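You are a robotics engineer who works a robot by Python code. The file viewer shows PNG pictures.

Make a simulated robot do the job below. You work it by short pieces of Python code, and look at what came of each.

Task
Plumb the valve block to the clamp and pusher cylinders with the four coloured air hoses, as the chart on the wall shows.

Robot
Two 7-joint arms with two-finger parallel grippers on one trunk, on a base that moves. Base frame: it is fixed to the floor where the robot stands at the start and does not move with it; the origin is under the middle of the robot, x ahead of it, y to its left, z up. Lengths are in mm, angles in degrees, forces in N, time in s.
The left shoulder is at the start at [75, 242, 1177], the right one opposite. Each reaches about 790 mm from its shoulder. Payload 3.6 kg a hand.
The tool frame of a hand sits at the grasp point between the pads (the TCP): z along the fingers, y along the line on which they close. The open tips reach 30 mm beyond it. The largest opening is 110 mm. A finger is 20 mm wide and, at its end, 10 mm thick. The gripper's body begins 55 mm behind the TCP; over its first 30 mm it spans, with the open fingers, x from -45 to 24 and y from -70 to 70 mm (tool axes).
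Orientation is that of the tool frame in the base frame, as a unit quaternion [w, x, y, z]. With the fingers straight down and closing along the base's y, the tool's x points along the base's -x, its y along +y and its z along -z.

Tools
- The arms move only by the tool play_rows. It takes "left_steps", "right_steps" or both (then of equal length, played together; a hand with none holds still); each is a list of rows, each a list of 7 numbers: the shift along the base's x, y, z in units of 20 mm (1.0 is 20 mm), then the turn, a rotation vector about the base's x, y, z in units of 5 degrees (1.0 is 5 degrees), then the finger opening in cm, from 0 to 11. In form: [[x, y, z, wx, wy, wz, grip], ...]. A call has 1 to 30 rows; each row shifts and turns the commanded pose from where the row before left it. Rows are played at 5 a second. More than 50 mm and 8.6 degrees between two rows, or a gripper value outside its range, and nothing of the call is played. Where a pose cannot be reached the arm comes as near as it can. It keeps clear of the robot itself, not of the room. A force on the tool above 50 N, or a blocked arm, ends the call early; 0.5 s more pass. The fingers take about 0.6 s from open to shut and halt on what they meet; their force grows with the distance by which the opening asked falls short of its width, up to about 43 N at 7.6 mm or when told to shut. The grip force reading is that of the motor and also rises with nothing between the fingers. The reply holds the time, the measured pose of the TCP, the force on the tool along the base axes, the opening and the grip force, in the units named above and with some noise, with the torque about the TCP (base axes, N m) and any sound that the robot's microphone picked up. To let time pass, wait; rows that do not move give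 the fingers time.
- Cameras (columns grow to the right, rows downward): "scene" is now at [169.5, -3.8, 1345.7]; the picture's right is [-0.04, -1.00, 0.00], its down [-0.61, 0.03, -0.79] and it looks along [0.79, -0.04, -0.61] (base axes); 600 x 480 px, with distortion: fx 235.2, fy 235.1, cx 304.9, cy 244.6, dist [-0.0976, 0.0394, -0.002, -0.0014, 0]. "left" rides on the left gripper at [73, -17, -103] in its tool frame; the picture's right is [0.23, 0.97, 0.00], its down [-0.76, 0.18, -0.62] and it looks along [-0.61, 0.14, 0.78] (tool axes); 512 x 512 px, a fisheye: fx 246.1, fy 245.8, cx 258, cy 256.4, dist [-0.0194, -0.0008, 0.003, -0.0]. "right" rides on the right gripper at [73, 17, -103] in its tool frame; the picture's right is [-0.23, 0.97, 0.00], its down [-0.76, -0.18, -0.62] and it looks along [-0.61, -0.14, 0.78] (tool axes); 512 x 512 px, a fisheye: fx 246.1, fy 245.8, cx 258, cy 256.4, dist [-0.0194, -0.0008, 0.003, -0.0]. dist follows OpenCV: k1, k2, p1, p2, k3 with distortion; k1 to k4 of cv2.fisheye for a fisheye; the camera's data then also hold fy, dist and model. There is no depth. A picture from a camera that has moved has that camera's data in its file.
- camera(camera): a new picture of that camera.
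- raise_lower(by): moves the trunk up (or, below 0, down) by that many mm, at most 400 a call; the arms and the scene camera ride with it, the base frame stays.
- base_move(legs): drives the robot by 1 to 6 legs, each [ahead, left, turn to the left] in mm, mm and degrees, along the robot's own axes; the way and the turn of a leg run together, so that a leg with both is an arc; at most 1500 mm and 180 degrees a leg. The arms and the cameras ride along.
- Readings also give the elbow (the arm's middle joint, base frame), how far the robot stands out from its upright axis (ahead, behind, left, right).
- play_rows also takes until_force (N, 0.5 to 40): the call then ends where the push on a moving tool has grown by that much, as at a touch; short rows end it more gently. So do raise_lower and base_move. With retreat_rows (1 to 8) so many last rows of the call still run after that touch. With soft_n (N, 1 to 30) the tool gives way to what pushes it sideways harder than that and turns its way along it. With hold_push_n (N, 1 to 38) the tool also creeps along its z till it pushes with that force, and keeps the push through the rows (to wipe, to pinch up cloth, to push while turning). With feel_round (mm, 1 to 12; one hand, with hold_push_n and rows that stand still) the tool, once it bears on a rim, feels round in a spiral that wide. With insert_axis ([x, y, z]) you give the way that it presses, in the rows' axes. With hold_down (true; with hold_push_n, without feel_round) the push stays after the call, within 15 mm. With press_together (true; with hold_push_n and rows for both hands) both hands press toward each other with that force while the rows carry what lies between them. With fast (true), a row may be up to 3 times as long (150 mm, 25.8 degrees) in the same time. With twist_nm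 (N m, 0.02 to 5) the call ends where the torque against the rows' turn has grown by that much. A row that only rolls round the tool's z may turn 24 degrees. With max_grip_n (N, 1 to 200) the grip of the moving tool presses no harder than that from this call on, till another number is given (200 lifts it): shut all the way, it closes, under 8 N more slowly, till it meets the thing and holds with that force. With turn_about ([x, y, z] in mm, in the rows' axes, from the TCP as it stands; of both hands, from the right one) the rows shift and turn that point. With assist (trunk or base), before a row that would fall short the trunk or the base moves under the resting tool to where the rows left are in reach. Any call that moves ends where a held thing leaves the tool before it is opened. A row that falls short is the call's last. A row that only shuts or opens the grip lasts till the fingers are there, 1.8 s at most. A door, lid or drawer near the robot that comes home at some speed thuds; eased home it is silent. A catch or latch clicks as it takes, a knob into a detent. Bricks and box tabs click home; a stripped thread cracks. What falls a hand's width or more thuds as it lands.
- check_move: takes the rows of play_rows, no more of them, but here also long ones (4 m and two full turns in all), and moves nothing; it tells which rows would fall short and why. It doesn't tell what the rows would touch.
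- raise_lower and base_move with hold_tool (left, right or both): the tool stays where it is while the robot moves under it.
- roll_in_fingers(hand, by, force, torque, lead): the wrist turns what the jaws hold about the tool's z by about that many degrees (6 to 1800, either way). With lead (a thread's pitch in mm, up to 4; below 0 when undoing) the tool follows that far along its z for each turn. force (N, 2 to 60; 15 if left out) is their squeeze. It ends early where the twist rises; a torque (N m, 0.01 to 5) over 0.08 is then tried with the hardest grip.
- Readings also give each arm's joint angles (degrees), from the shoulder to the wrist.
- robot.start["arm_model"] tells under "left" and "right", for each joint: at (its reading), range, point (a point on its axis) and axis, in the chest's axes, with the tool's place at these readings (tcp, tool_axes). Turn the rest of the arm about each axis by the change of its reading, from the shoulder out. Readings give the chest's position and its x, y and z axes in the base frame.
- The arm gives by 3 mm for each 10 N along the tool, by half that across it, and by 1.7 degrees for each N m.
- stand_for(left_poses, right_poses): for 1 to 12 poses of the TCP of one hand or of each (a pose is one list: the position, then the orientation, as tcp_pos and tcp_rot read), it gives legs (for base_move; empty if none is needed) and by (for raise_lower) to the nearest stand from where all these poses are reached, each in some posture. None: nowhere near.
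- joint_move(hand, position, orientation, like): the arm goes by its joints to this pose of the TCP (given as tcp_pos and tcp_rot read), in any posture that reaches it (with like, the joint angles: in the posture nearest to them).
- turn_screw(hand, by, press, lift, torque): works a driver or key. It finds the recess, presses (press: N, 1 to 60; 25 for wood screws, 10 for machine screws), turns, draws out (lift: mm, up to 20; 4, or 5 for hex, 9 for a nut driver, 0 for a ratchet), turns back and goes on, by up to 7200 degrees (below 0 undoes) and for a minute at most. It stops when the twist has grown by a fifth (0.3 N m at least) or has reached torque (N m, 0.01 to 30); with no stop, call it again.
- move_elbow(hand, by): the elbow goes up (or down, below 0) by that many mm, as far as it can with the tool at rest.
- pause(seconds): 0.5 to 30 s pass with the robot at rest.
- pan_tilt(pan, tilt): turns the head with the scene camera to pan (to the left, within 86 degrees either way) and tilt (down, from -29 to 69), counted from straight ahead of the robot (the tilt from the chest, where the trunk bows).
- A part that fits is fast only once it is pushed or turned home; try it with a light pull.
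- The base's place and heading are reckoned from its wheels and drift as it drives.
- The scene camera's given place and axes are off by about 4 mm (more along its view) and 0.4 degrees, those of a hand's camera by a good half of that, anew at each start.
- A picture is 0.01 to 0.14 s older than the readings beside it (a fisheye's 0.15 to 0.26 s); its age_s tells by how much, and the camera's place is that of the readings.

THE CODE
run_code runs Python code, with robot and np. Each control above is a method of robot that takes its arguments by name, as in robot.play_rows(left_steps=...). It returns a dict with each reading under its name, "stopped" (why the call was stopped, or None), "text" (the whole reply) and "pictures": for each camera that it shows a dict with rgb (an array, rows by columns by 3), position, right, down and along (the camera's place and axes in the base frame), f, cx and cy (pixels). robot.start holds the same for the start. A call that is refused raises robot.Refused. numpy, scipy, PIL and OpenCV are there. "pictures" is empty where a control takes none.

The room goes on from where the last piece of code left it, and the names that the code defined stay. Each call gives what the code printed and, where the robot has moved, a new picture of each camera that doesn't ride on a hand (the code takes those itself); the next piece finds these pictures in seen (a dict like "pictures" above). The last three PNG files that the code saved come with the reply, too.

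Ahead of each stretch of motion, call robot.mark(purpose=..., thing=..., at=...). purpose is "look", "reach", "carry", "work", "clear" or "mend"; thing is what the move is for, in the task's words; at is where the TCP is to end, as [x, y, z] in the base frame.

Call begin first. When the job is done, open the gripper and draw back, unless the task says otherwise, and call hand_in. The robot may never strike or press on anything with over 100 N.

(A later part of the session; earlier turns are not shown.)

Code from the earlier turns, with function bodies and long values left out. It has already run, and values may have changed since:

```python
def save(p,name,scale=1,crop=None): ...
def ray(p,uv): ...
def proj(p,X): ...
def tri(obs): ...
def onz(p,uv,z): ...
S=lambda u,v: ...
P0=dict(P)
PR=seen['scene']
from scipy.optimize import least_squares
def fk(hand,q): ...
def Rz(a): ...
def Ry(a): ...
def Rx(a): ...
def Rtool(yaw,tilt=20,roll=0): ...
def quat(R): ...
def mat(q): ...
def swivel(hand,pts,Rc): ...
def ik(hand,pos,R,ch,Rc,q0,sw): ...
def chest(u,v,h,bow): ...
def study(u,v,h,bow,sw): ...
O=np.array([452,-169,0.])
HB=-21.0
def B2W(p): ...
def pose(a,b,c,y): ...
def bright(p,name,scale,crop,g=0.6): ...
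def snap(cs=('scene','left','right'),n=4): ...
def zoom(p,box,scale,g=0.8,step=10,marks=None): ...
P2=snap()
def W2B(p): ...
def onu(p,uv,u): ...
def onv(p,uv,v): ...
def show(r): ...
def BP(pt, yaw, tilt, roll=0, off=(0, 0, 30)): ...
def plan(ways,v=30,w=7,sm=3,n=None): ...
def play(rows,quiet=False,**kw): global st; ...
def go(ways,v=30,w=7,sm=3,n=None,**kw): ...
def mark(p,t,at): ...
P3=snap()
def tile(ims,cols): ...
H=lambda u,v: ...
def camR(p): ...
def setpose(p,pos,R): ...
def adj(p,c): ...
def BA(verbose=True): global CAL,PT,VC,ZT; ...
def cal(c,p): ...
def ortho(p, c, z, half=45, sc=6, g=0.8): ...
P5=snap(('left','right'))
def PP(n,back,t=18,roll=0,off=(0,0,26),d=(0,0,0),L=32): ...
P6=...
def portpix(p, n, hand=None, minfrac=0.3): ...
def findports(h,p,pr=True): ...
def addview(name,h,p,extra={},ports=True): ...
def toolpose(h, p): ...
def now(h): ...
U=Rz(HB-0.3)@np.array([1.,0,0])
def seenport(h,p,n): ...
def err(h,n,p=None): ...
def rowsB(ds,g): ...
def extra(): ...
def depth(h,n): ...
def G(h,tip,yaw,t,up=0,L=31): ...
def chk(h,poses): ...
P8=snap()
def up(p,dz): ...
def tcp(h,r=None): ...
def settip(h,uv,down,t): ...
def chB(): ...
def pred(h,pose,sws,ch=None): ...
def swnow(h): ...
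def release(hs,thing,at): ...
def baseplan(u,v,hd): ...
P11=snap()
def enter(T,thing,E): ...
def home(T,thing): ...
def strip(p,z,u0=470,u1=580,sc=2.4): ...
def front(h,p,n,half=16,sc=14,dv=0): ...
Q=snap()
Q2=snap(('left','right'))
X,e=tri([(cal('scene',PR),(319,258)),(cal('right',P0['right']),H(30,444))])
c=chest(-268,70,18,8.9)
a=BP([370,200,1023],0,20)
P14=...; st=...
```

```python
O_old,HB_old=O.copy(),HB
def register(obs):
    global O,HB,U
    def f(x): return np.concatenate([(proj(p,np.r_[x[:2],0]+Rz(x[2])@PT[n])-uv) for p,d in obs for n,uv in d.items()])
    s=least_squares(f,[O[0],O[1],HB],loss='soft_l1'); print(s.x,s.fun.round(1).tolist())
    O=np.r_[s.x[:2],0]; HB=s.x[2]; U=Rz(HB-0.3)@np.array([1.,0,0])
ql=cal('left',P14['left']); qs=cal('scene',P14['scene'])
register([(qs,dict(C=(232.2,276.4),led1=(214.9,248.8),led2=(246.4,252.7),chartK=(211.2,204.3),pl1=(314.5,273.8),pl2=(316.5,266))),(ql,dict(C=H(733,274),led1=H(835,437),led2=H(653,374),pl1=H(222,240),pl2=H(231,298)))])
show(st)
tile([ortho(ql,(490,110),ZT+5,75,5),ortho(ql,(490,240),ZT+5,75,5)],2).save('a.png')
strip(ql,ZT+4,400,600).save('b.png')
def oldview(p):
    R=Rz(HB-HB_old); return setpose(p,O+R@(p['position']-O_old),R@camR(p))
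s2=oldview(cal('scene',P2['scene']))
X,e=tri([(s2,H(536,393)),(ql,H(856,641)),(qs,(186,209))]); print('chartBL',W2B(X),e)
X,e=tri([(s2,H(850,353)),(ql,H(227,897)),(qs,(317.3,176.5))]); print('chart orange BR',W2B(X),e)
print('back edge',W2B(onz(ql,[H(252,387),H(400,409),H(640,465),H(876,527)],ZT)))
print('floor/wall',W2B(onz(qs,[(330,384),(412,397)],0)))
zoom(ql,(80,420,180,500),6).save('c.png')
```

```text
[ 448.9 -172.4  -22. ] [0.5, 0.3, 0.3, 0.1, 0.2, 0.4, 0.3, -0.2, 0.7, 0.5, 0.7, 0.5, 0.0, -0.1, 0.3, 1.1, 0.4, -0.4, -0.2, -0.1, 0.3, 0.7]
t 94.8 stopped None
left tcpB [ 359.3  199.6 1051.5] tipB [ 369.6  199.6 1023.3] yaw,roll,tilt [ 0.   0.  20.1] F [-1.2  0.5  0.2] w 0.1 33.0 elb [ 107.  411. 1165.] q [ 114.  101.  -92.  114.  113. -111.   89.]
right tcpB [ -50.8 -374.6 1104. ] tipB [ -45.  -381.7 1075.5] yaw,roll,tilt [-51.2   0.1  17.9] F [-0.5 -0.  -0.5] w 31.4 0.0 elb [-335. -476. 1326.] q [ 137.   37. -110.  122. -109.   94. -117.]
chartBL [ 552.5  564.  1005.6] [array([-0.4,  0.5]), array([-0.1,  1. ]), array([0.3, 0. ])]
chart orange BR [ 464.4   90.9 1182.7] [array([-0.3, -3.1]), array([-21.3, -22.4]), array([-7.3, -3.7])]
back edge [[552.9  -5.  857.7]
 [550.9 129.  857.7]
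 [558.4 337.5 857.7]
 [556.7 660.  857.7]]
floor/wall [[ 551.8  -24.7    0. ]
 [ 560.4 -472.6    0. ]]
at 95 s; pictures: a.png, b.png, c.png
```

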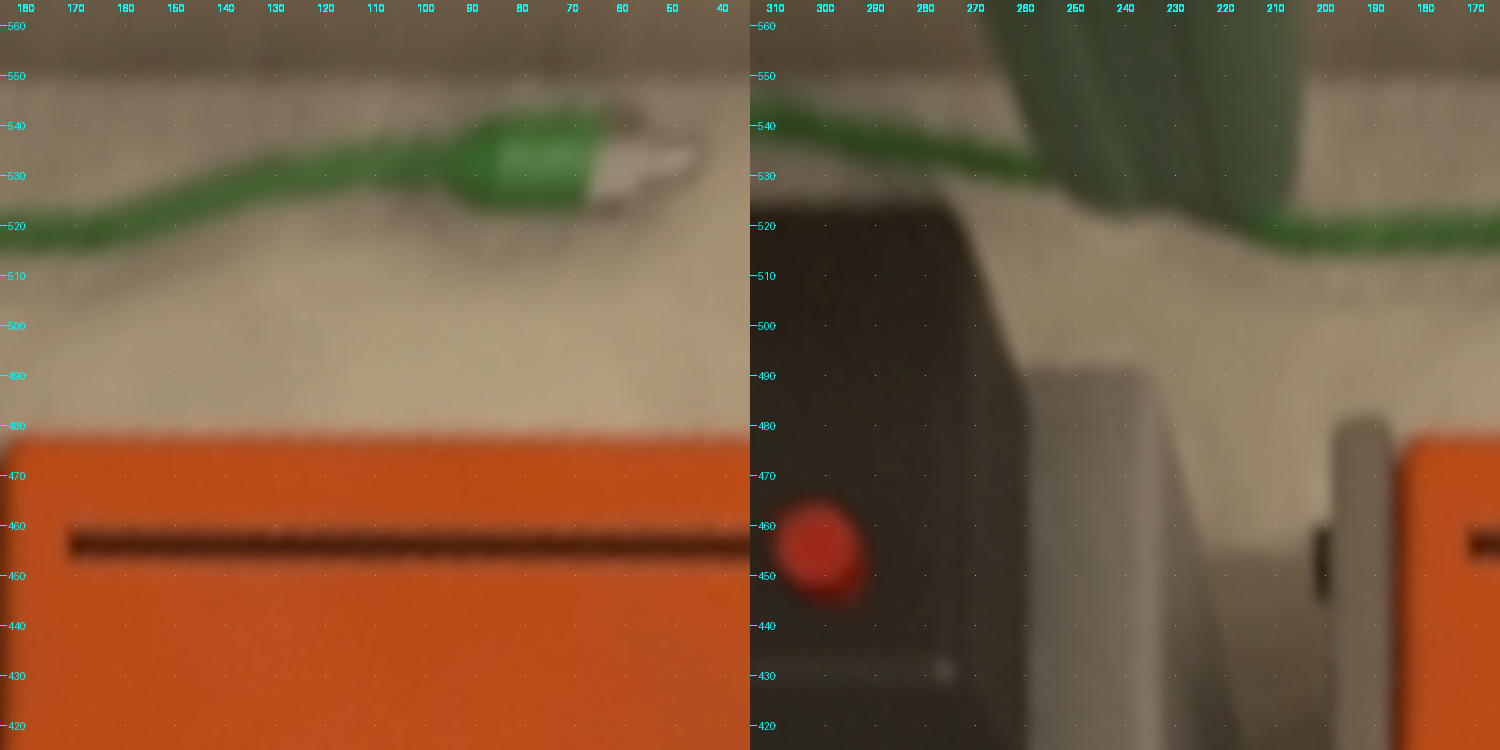

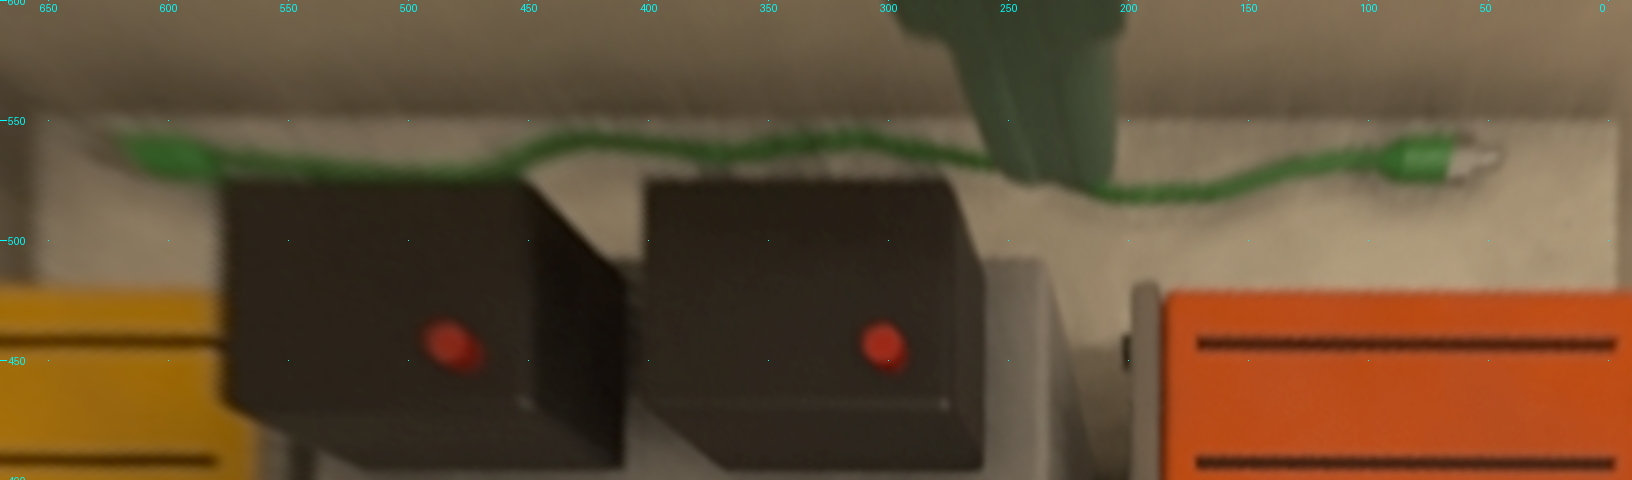

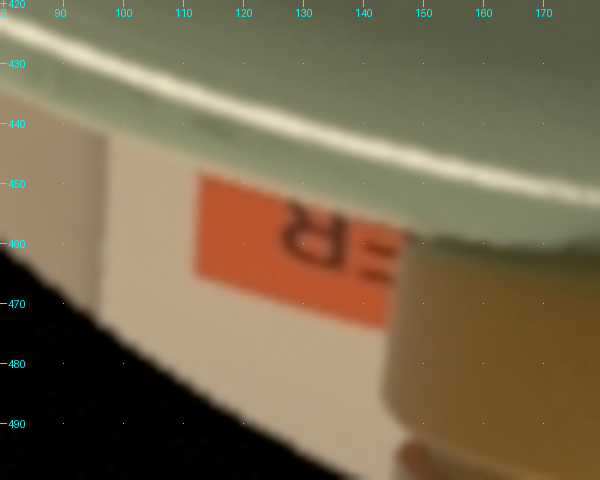

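```python
a=BP([533,183,885],0,19)
print(chk('left',[a,BP([536,183,862],0,19),BP([496,80,862],0,10),BP([480,78,900],-95,15),BP([480,78,862],-95,15)]))
mark('reach','green air hose',a[0])
go({'left':[BP([480,188,1000],0,19),a]},v=25)
P15=snap(); save(P15['left'],'l.png',2); ql=cal('left',P15['left'])
ortho(ql,(500,150),ZT+3,79,6).save('a.png')
p,R=tcp('left'); qs=cal('scene',P15['scene'])
box=[p+R@np.array([x,y,z]) for x in (-45,24) for y in (-55,55) for z in (-55,-77,-105)]
zoom(qs,(220,170,340,280),9,marks=proj(qs,box)).save('b.png')
```

```text
every row is in reach
t 97.8 stopped None
left tcpB [524.7 183.4 913.8] tipB [534.5 183.4 885.5] yaw,roll,tilt [-0.1  0.1 19.2] F [-0.6 -0.4  0.4] w 0.1 33.0 elb [ 202.  297. 1161.] q [  96.   73. -102.   63.  104.  -70.   54.]
right tcpB [ -50.7 -374.6 1103.9] tipB [ -44.9 -381.8 1075.4] yaw,roll,tilt [-51.2   0.1  17.9] F [-0.5 -0.3 -0.6] w 31.4 0.0 elb [-335. -476. 1326.] q [ 137.   37. -110.  122. -109.   94. -117.]
>> left joints allow a turn about the tool's z of: [220.0, -120.0]
at 98 s; pictures: scene, l.png, a.png, b.png
```

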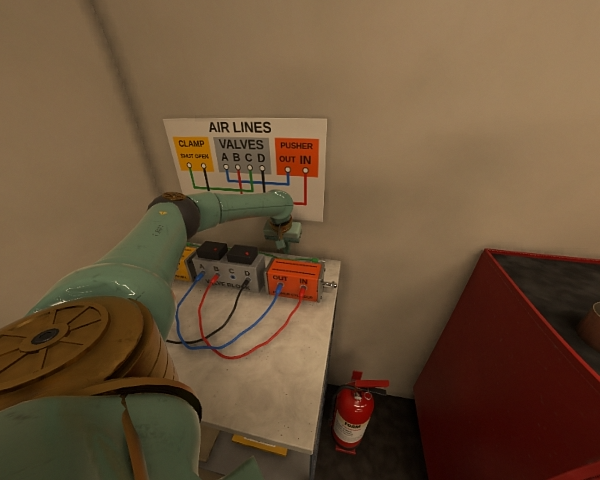

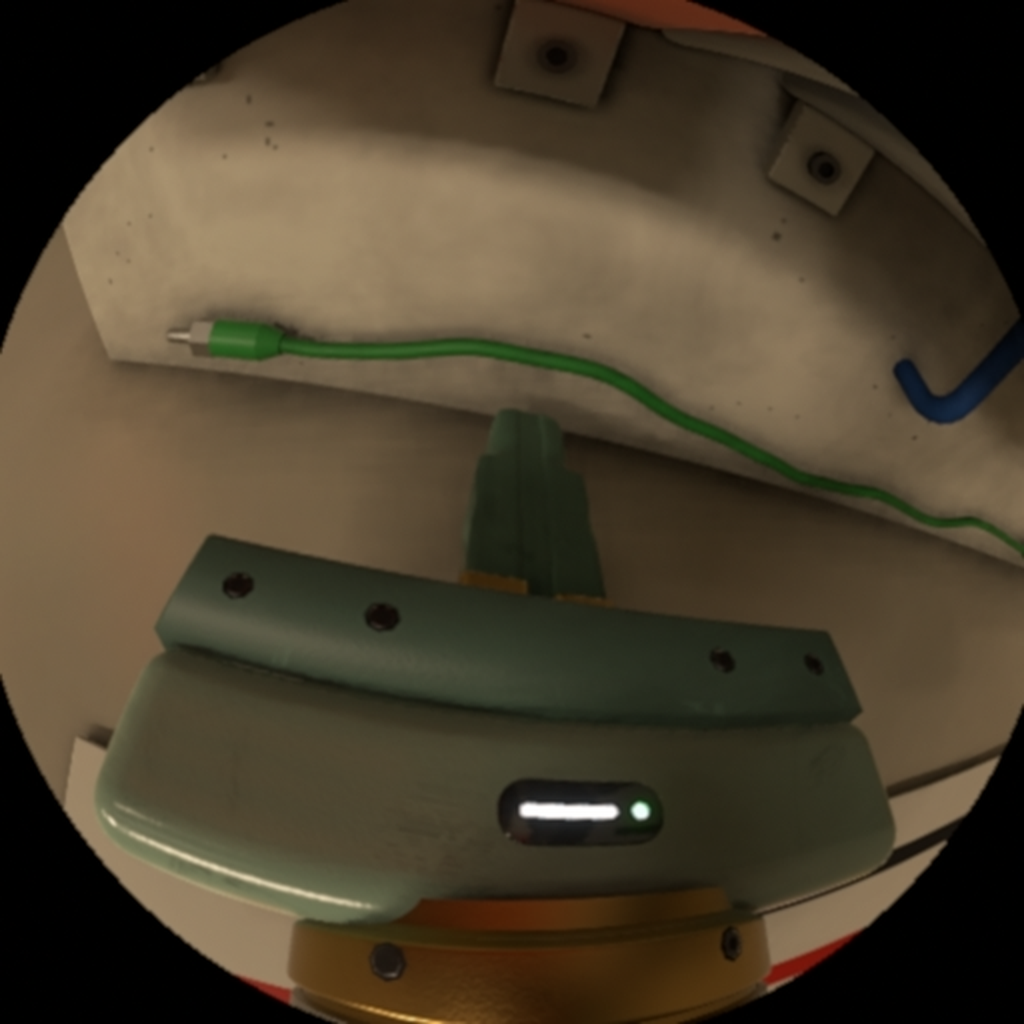

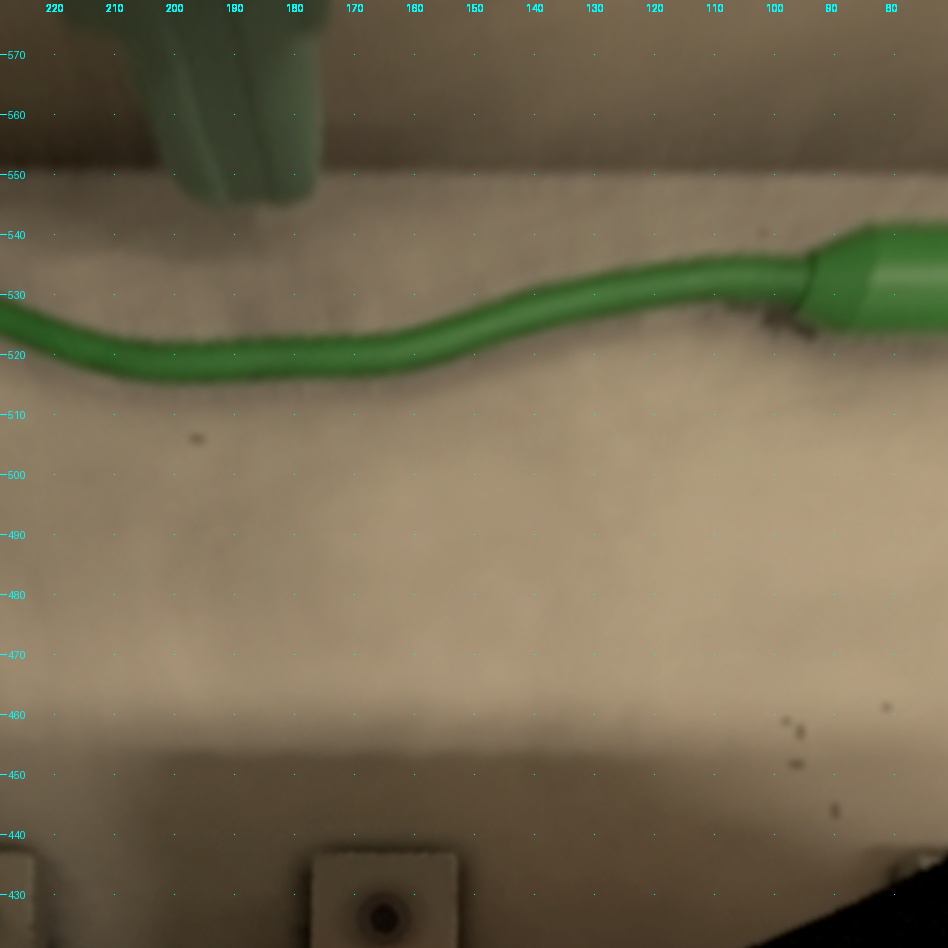

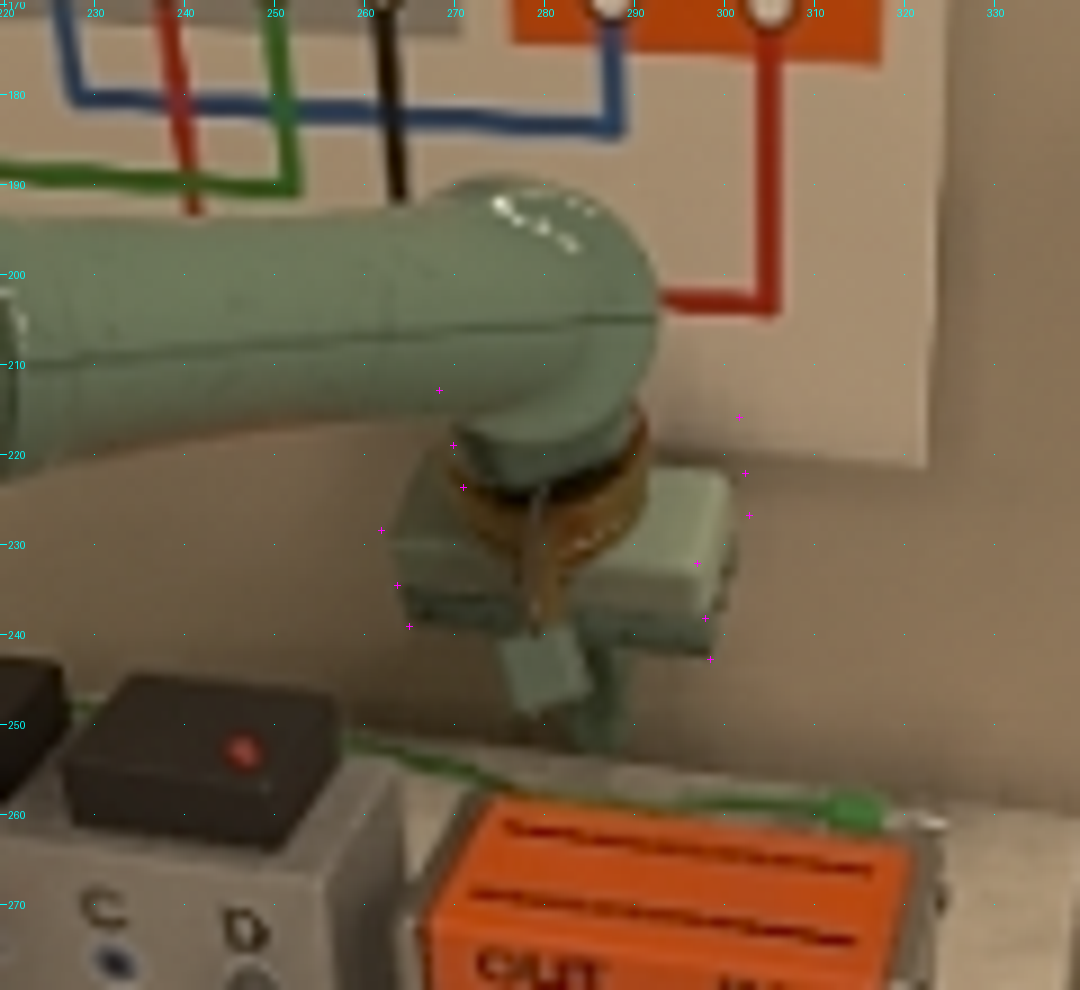

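```python
print('blue thing',W2B(onz(ql,[H(902,366),H(942,412),H(1020,340)],ZT+6)))
mark('reach','green air hose',BP([536.5,183,862],0,19)[0])
go({'left':[BP([536,183,872],0,19),BP([536.5,183,861.5],0,19)]},v=4,sm=1,until_force=3)
print(W2B(now('left')[0]+now('left')[1][:,2]*30))
P16=snap(('left',)); save(P16['left'],'l.png',2)
```

```text
blue thing [[468.4 304.8 863.7]
 [476.  343.7 863.7]
 [427.6 349.2 863.7]]
t 99.9 stopped stopped in row 7 (left hand): the force on the tool changed by as much as was asked; the commanded pose now lies on the row's line, as far along as the tool got
left tcpB [525.7 181.8 892.3] tipB [535.3 181.9 863.9] yaw,roll,tilt [ 0.1  0.1 18.7] F [ 0.2 -0.2  0.2] w 0.1 33.8 elb [ 206.  287. 1154.] q [  93.   71. -102.   59.  105.  -67.   51.]
right tcpB [ -50.8 -374.6 1104. ] tipB [ -45.  -381.7 1075.5] yaw,roll,tilt [-51.2   0.1  17.9] F [ 0.3 -0.2  0.5] w 31.4 0.0 elb [-335. -476. 1326.] q [ 137.   37. -110.  122. -109.   94. -117.]
>> left joints allow a turn about the tool's z of: [220.0, -120.0]
>> stopped in row 7 (left hand): the force on the tool changed by as much as was asked; the commanded pose now lies on the row's line, as far along as the tool got
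[536.  183.5 864. ]
at 100 s; pictures: scene, l.png
```

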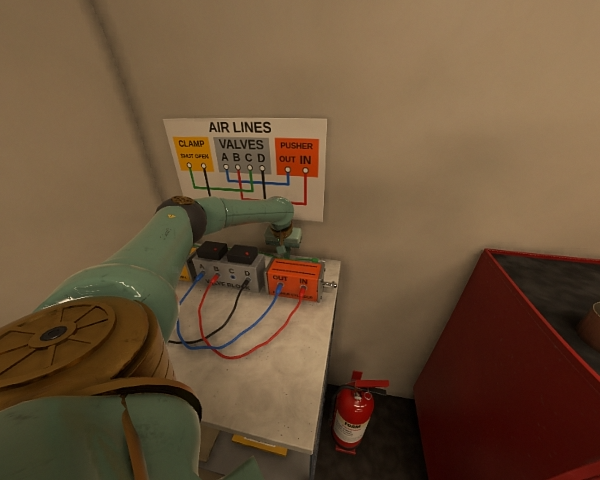

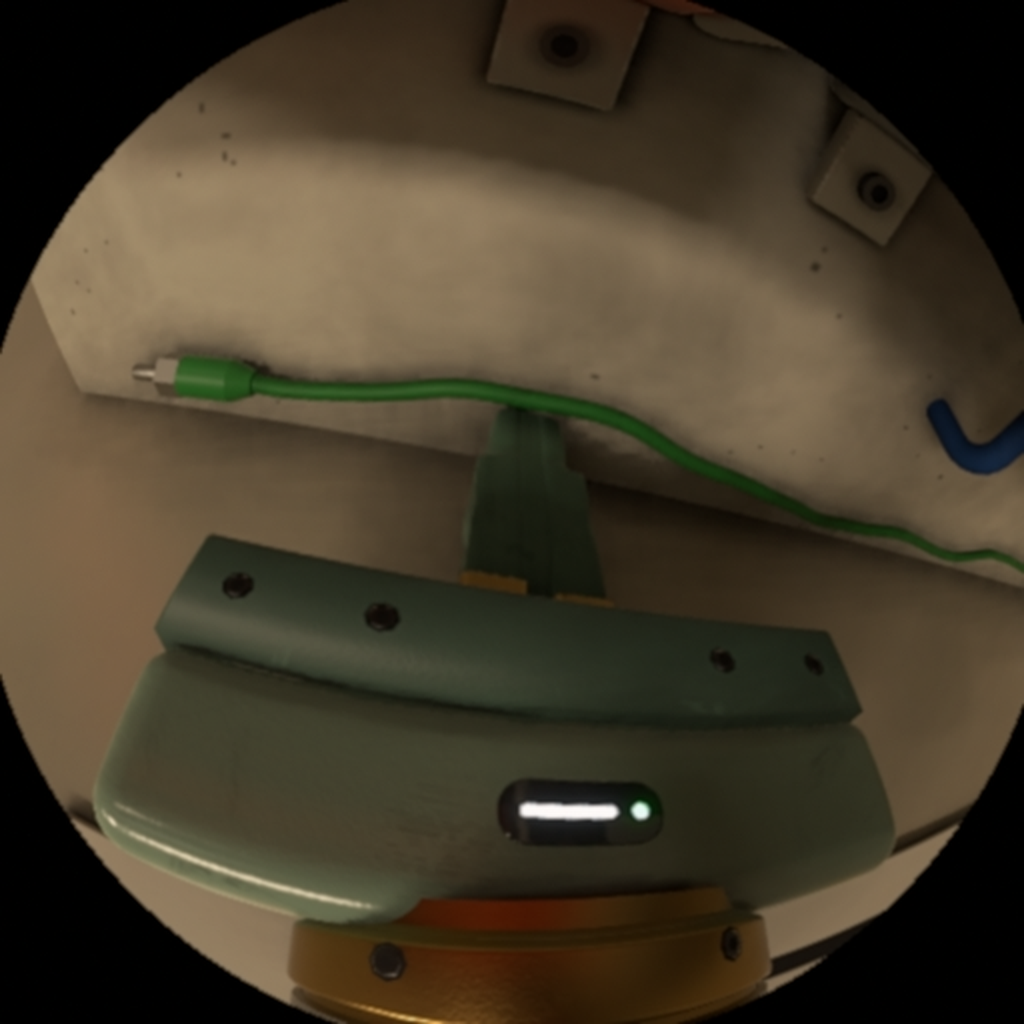

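```python
for uv1,uv2 in (((902,364),(936,404)),((942,410),(980,459))):
    X,e=tri([(cal('left',P15['left']),H(*uv1)),(cal('left',P16['left']),H(*uv2))]); print(W2B(X),e)
def SW(u,v,t): return BP([u,v,861.3+10*np.sin(np.radians(t))],0,t)
mark('work','green air hose away from the wall',SW(496,78,10)[0])
go({'left':[SW(518,150,13),SW(503,108,10),SW(496,78,10)]},v=8,sm=2,until_force=8)
P17=snap(('left',)); save(P17['left'],'l.png',2); ortho(cal('left',P17['left']),(485,85),ZT+7.5,70,6).save('a.png')
```

```text
[462.9 290.3 875.7] [array([ 0., -0.]), array([-0.,  0.])]
[458.8 291.  898.9] [array([ 0.1, -0.2]), array([-0.1,  0.2])]
t 105.1 stopped None
left tcpB [490.7  76.8 893.3] tipB [496.   76.8 863.8] yaw,roll,tilt [ 0.1 -0.  10.2] F [ 0.2 -0.1 -0.3] w 0.1 33.9 elb [ 227.  238. 1151.] q [  94.   61. -101.   62.  111.  -80.   66.]
right tcpB [ -50.7 -374.7 1103.9] tipB [ -44.8 -381.9 1075.4] yaw,roll,tilt [-51.2   0.1  17.9] F [-0.4 -0.1  0.3] w 31.4 0.1 elb [-335. -476. 1326.] q [ 137.   37. -110.  122. -109.   94. -117.]
>> left joints allow a turn about the tool's z of: [240.0, -110.0]
at 105 s; pictures: scene, l.png, a.png
```

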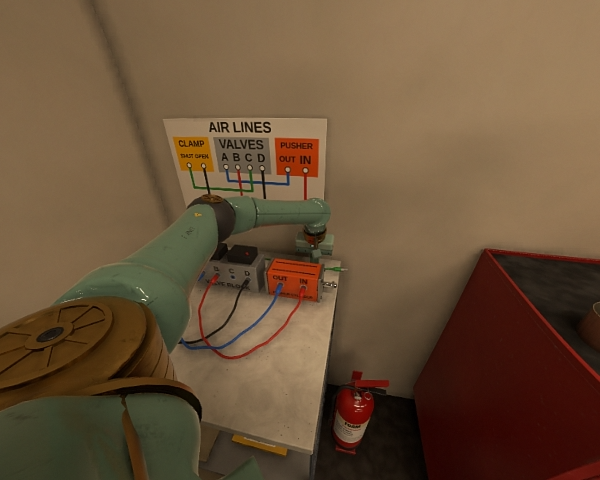

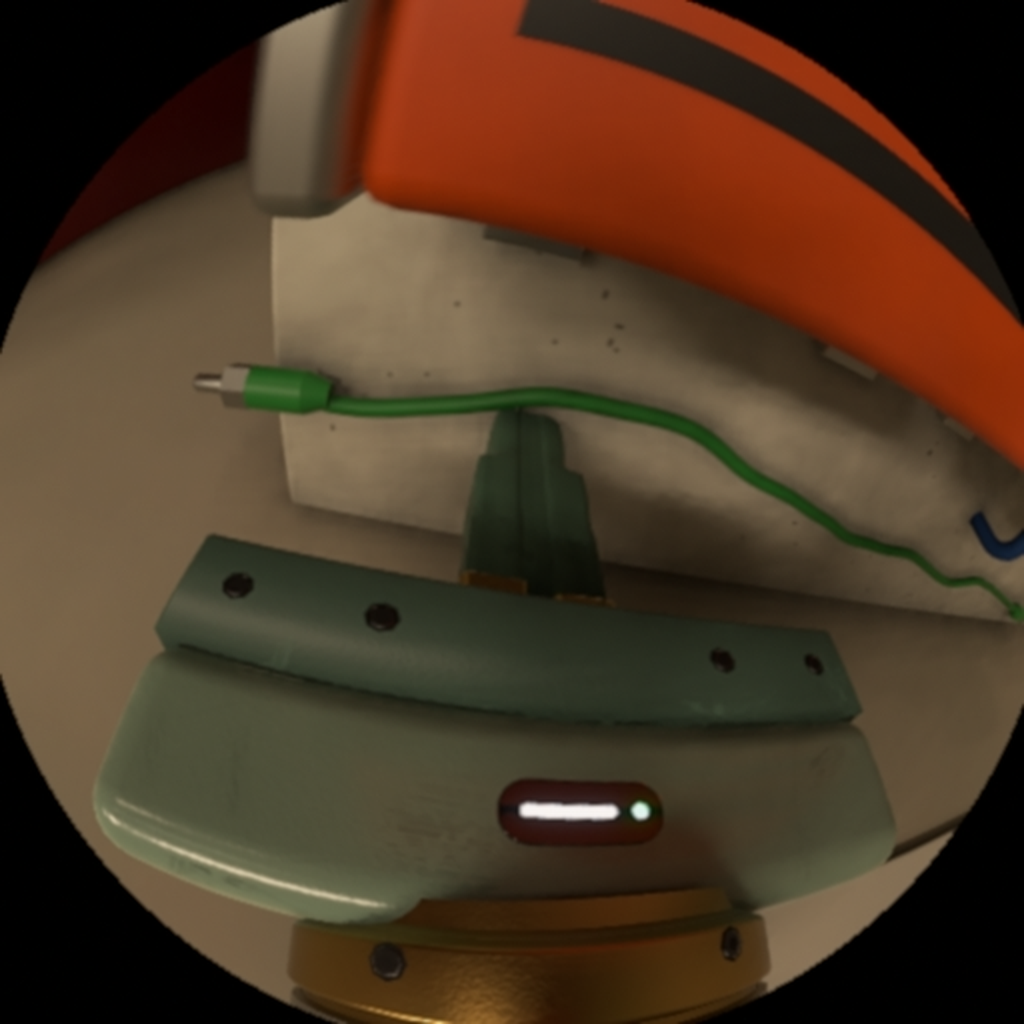

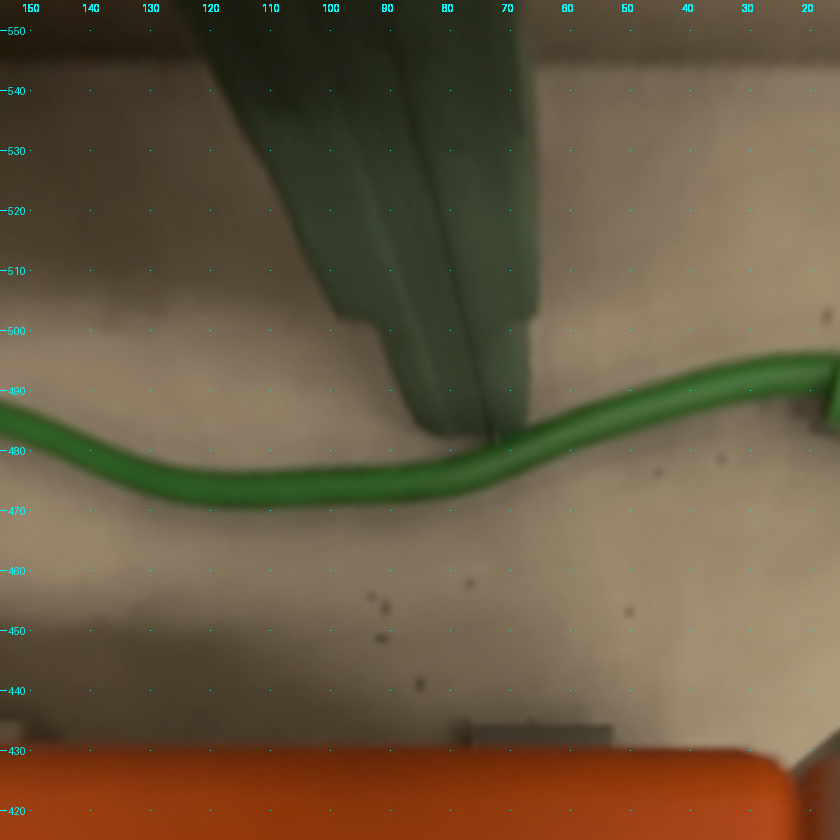

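```python
ql=cal('left',P17['left']); S17=snap(('scene',))['scene']; qs=cal('scene',S17)
print(W2B(onz(ql,[H(195,381),H(330,399)],ZT+7.5)))
a=BP([487,2,895],-92,17,-4)
print((Rz(-HB)@a[1])[:,2]*100)
if (Rz(-HB)@a[1])[0,2]<0: a=BP([487,2,895],-92,17,4)
mark('reach','green air hose plug',a[0])
go({'left':[(*BP([497,76,884],-3,11),0.0),(*BP([480,42,902],-50,17),2.0),(*a,3.2)]},v=15)
P18=snap(); save(P18['left'],'l.png',2)
tile([ortho(cal('left',P18['left']),(490,0),ZT+7.5),ortho(ql,(490,0),ZT+7.5),zoom(P18['scene'],(305,235,365,295),9),zoom(S17,(305,235,365,295),9)],2).save('a.png')
```

```text
[[491.2 -33.2 865.2]
 [490.7  16.6 865.2]]
[ -7.7 -29.  -95.4]
t 109.7 stopped None
left tcpB [485.5  12.3 922.4] tipB [486.9   3.6 893.7] yaw,roll,tilt [-92.    3.4  16.7] F [-0.1 -0.1  0.4] w 32.1 0.0 elb [ 232.  215. 1144.] q [ 90.  56. -88.  53. 126. -84. -35.]
right tcpB [ -51.8 -373.6 1103.2] tipB [ -45.9 -380.7 1074.7] yaw,roll,tilt [-51.2   0.1  17.9] F [-0.3 -0.4  0.5] w 31.4 0.1 elb [-334. -476. 1326.] q [ 137.   37. -110.  122. -109.   94. -117.]
>> left joints allow a turn about the tool's z of: [140.0, -220.0]
at 110 s; pictures: scene, l.png, a.png
```

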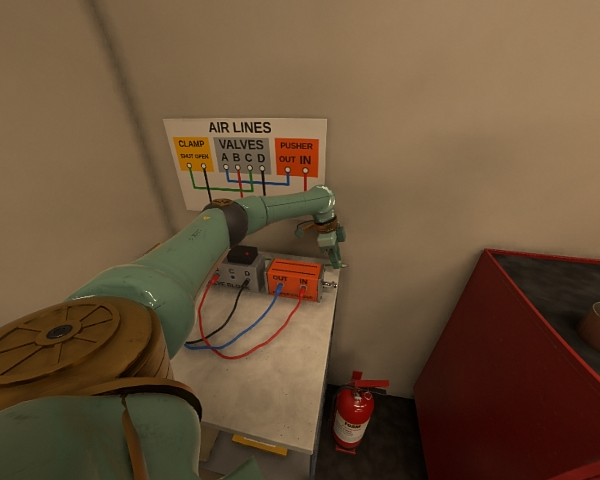

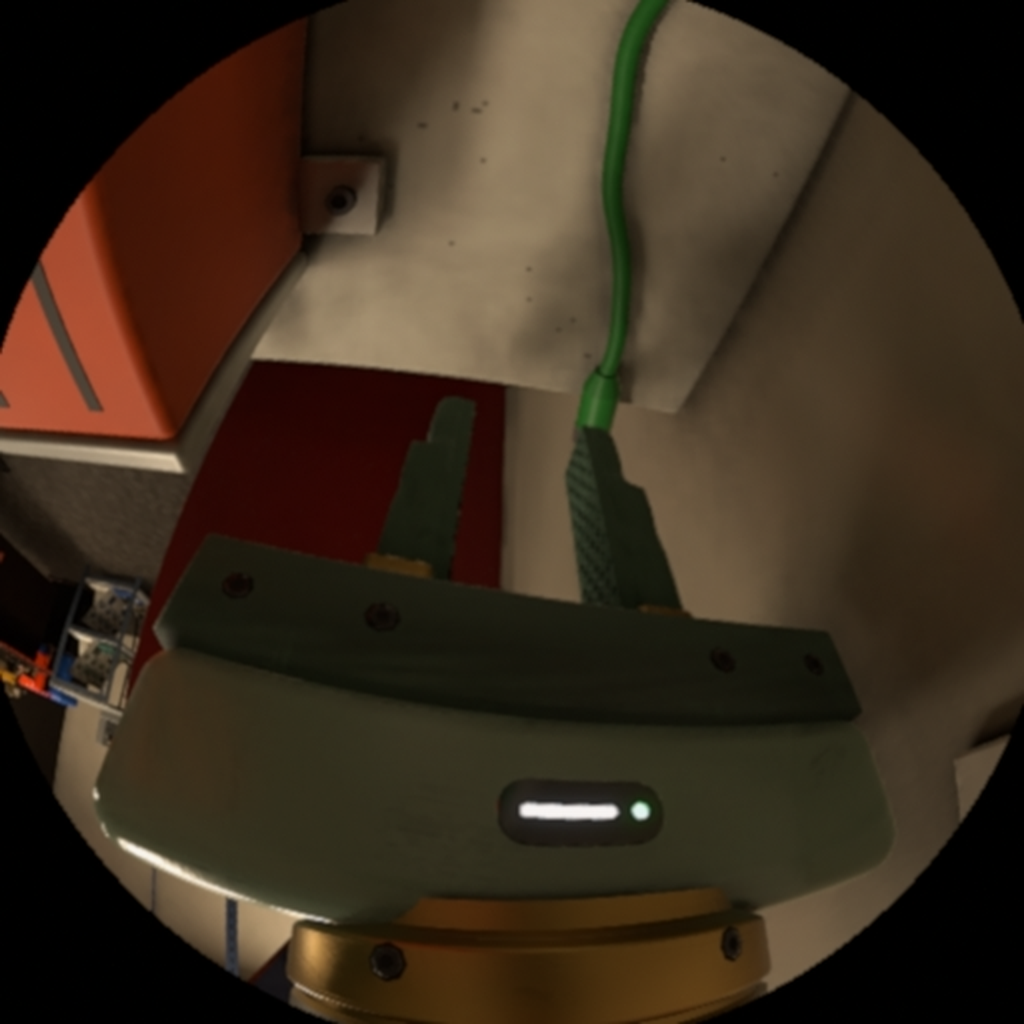

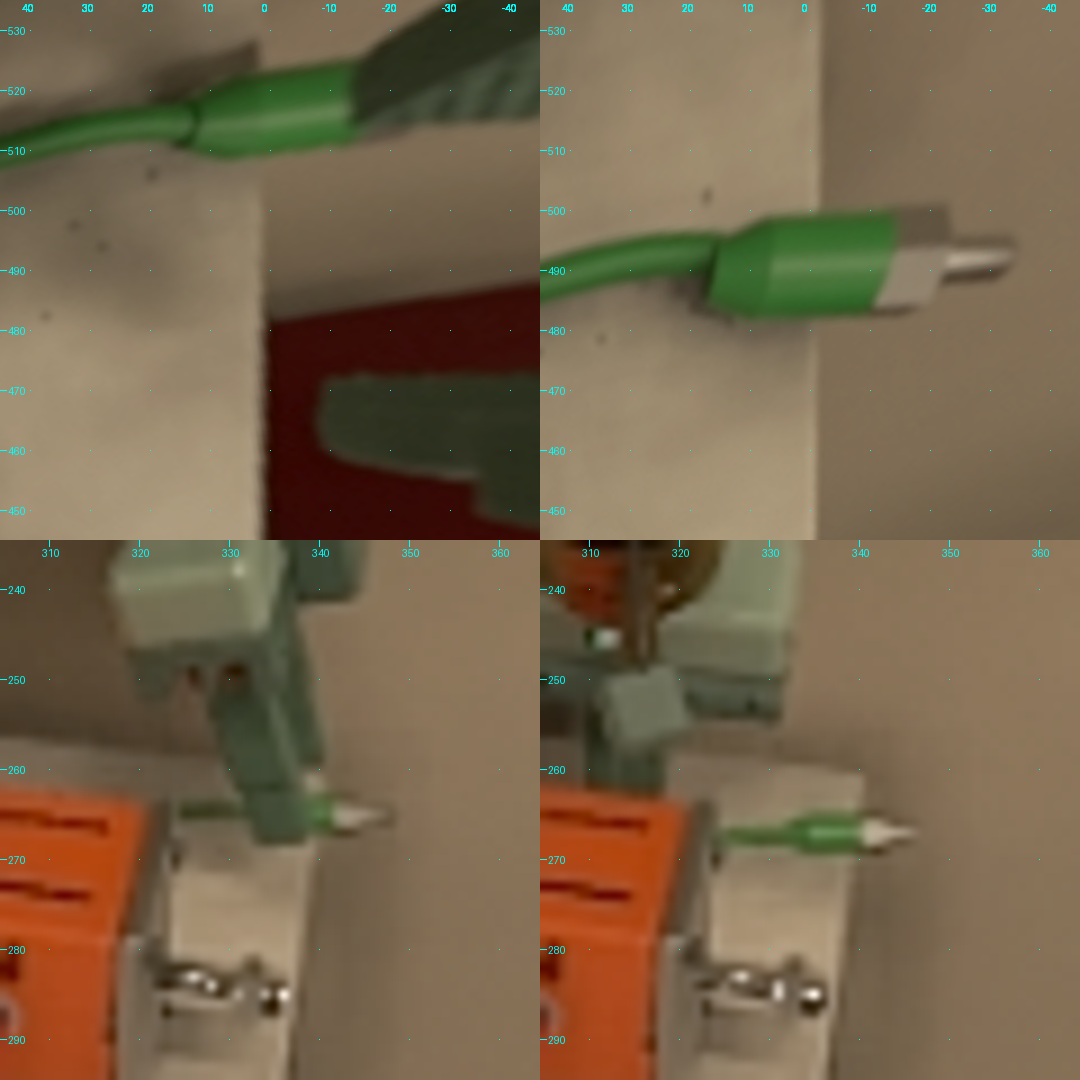

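```python
def extent(P):
    B=np.array([W2B(P[0]+P[1]@np.array([x,y,z])) for x in (-45,24) for y in (-54,54) for z in (-55,-105)]); return B[:,0].max()
def low(P,w): return min((P[0]+P[1]@np.array([x,y,30]))[2] for x in (-10,10) for y in (-w/2-10,w/2+10))
a=BP([516.5,-5,884],-83,14,15.5); b=BP([517.5,-5,868],-83,14,15.5)
print(extent(a),extent(b),low(a,24),low(b,24))
mark('reach','green air hose plug',b[0])
go({'left':[(*a,2.4)]},v=10,w=4,sm=2)
P19=snap(('left',)); tile([zoom(P19['left'],(190,130,330,290),5,g=.6),ortho(cal('left',P19['left']),(510,0),ZT+7.5)],2).save('a.png')
```

```text
546.1995148346745 547.1995148346745 875.7895226673004 859.7895226673004
t 111.3 stopped None
left tcpB [510.    0.1 914.3] tipB [518.8  -6.2 886.3] yaw,roll,tilt [-82.9  15.8  14.2] F [ 0.6  0.2 -0.8] w 22.8 0.1 elb [ 231.  219. 1142.] q [ 90.  57. -92.  61. 106. -69. -20.]
right tcpB [ -51.9 -373.3 1103.4] tipB [ -46.  -380.4 1074.9] yaw,roll,tilt [-51.2   0.1  17.9] F [0.3 0.9 0. ] w 31.4 0.1 elb [-334. -476. 1326.] q [ 137.   37. -110.  122. -109.   94. -117.]
>> left joints allow a turn about the tool's z of: [150.0, -190.0]
at 111 s; pictures: scene, a.png
```

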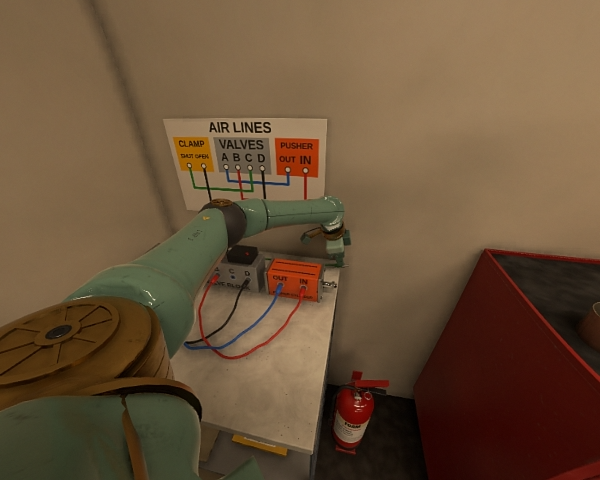

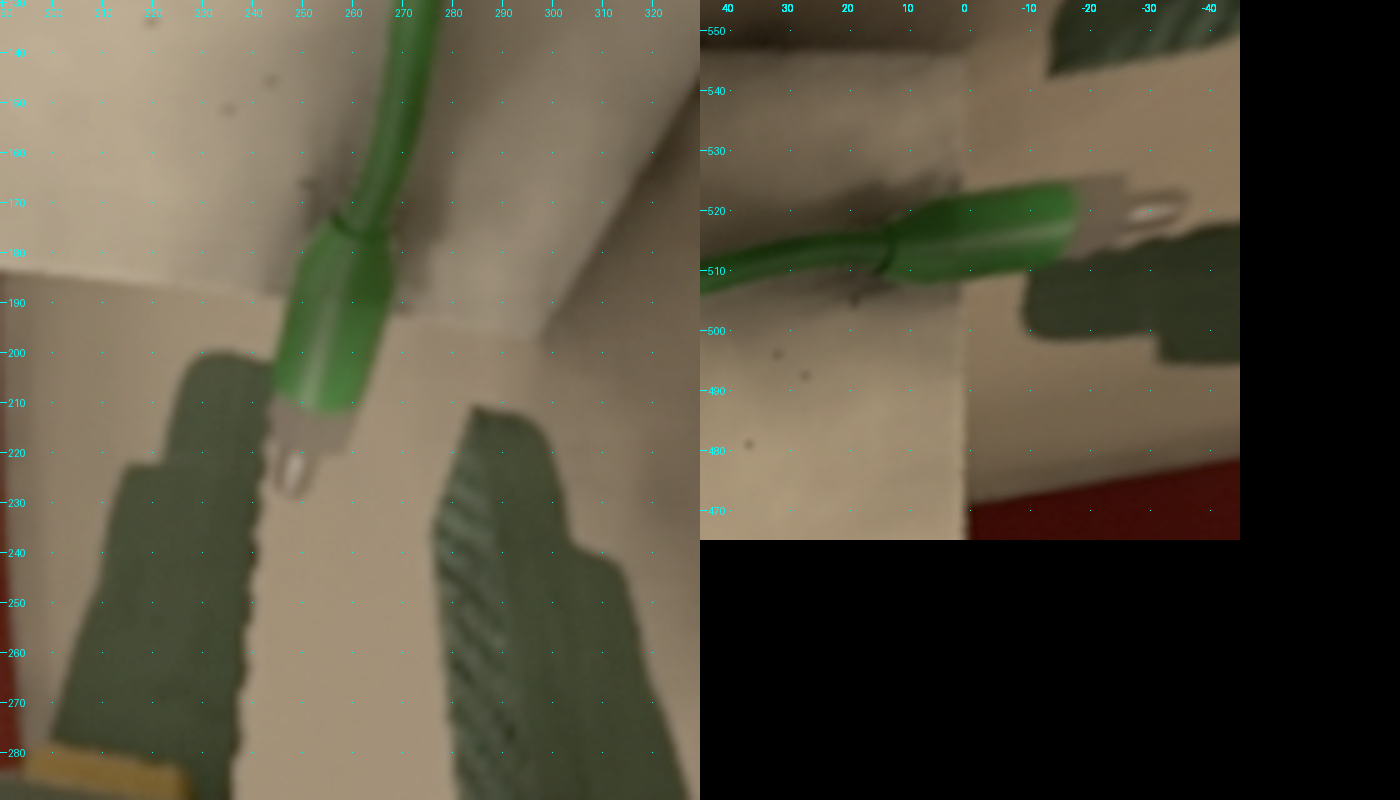

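```python
def ON(u,v,yaw,t,roll,w,z=861.2):
    P=BP([u,v,870],yaw,t,roll); return up(P,z-low(P,w))
r=go({'left':[ON(517,-4,-83,14,15.5,23,860.8)]},v=4,sm=1,until_force=3)
if st['left_tcp_pos'][2]<900:
    b=ON(484,5,-85,16,0,23,860.9)
    mark('work','green air hose plug away from the wall',b[0])
    go({'left':[ON(508,-2,-83,14,11,23),b]},v=5,w=3,sm=1,until_force=5)
P20=snap(); tile([zoom(P20['left'],(190,130,330,290),5,g=.6),ortho(cal('left',P20['left']),(490,0),ZT+7.5)],2).save('a.png')
```

```text
t 113.0 stopped None
left tcpB [507.6   4.3 897.6] tipB [516.2  -1.8 869.5] yaw,roll,tilt [-83.1  15.6  13.7] F [-0.2  0.2  0.3] w 22.8 0.0 elb [ 229.  218. 1138.] q [ 88.  57. -92.  60. 105. -67. -21.]
right tcpB [ -51.9 -373.2 1103.4] tipB [ -46.1 -380.3 1074.9] yaw,roll,tilt [-51.2   0.1  17.9] F [-0.1 -0.4  0.4] w 31.4 0.1 elb [-334. -476. 1326.] q [ 137.   37. -110.  122. -109.   94. -117.]
>> left joints allow a turn about the tool's z of: [150.0, -200.0]
t 115.0 stopped None
left tcpB [485.6  10.7 891.8] tipB [486.3   2.4 863. ] yaw,roll,tilt [-84.8  -0.1  16.1] F [-0.1  0.4 -0.2] w 22.8 0.0 elb [ 231.  204. 1133.] q [ 86.  54. -87.  49. 126. -82. -30.]
right tcpB [ -51.9 -373.2 1103.4] tipB [ -46.1 -380.3 1074.9] yaw,roll,tilt [-51.2   0.1  17.9] F [-0.1 -0.2 -0.1] w 31.4 0.0 elb [-334. -476. 1326.] q [ 137.   37. -110.  122. -109.   94. -117.]
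>> left joints allow a turn about the tool's z of: [140.0, -210.0]
at 115 s; pictures: scene, a.png
```

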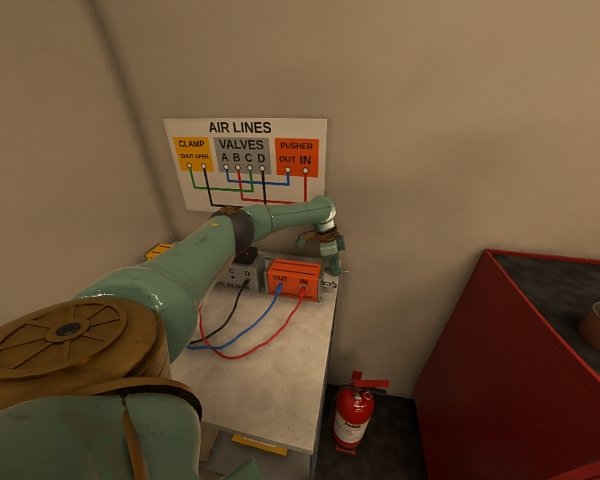

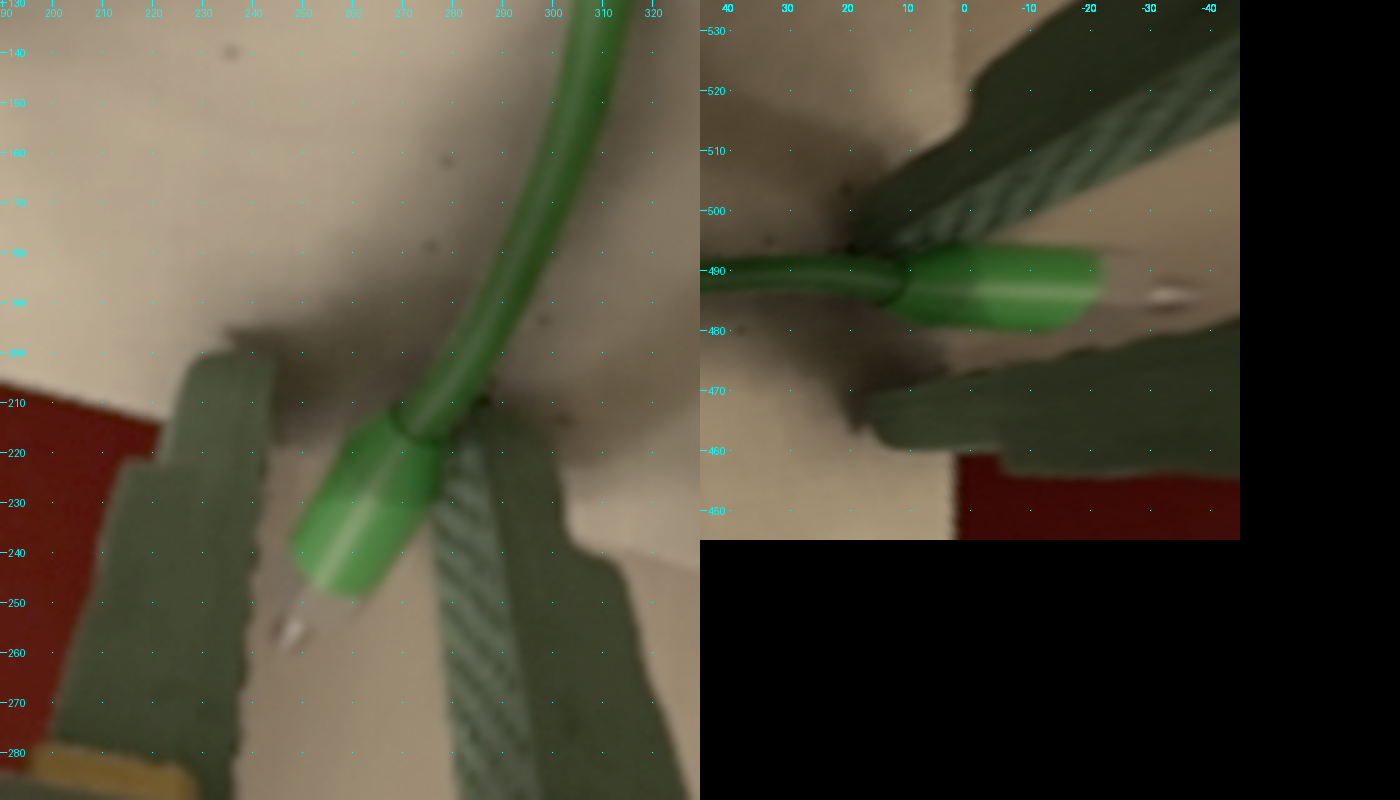

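```python
b=ON(485.5,-6.5,-91,14,0,23,860.3)
mark('reach','green air hose plug',b[0])
go({'left':[b]},v=4,w=3,sm=1,until_force=4,quiet=True); print(st['stopped'])
P21=snap(('left',))
play({'left_steps':[[0,0,0,0,0,0,0.0]]})
P22=snap(); STG=st; TG=tcp('left')
tile([zoom(P21['left'],(210,190,310,280),6,g=.6),zoom(P22['left'],(210,190,310,280),6,g=.6),zoom(P6['left'],(210,190,310,280),6,g=.6),zoom(P22['scene'],(305,235,365,295),9)],2).save('a.png')
strip(cal('left',P17['left']),ZT+4,400,600).save('b.png')
```

```text
None
t 117.1 stopped None
left tcpB [484.6   1.2 892.3] tipB [484.4  -6.1 863.2] yaw,roll,tilt [-91.1  -0.1  14. ] F [0.6 0.4 0.4] w 13.1 43.0 elb [ 234.  184. 1127.] q [ 87.  50. -86.  43. 126. -87. -35.]
right tcpB [ -52.1 -374.9 1103.6] tipB [ -46.3 -382.  1075.1] yaw,roll,tilt [-51.2   0.1  17.9] F [0.1 1.2 1. ] w 31.4 0.0 elb [-334. -476. 1326.] q [ 137.   37. -110.  122. -109.   94. -117.]
>> left joints allow a turn about the tool's z of: [140.0, -220.0]
at 117 s; pictures: scene, a.png, b.png
```

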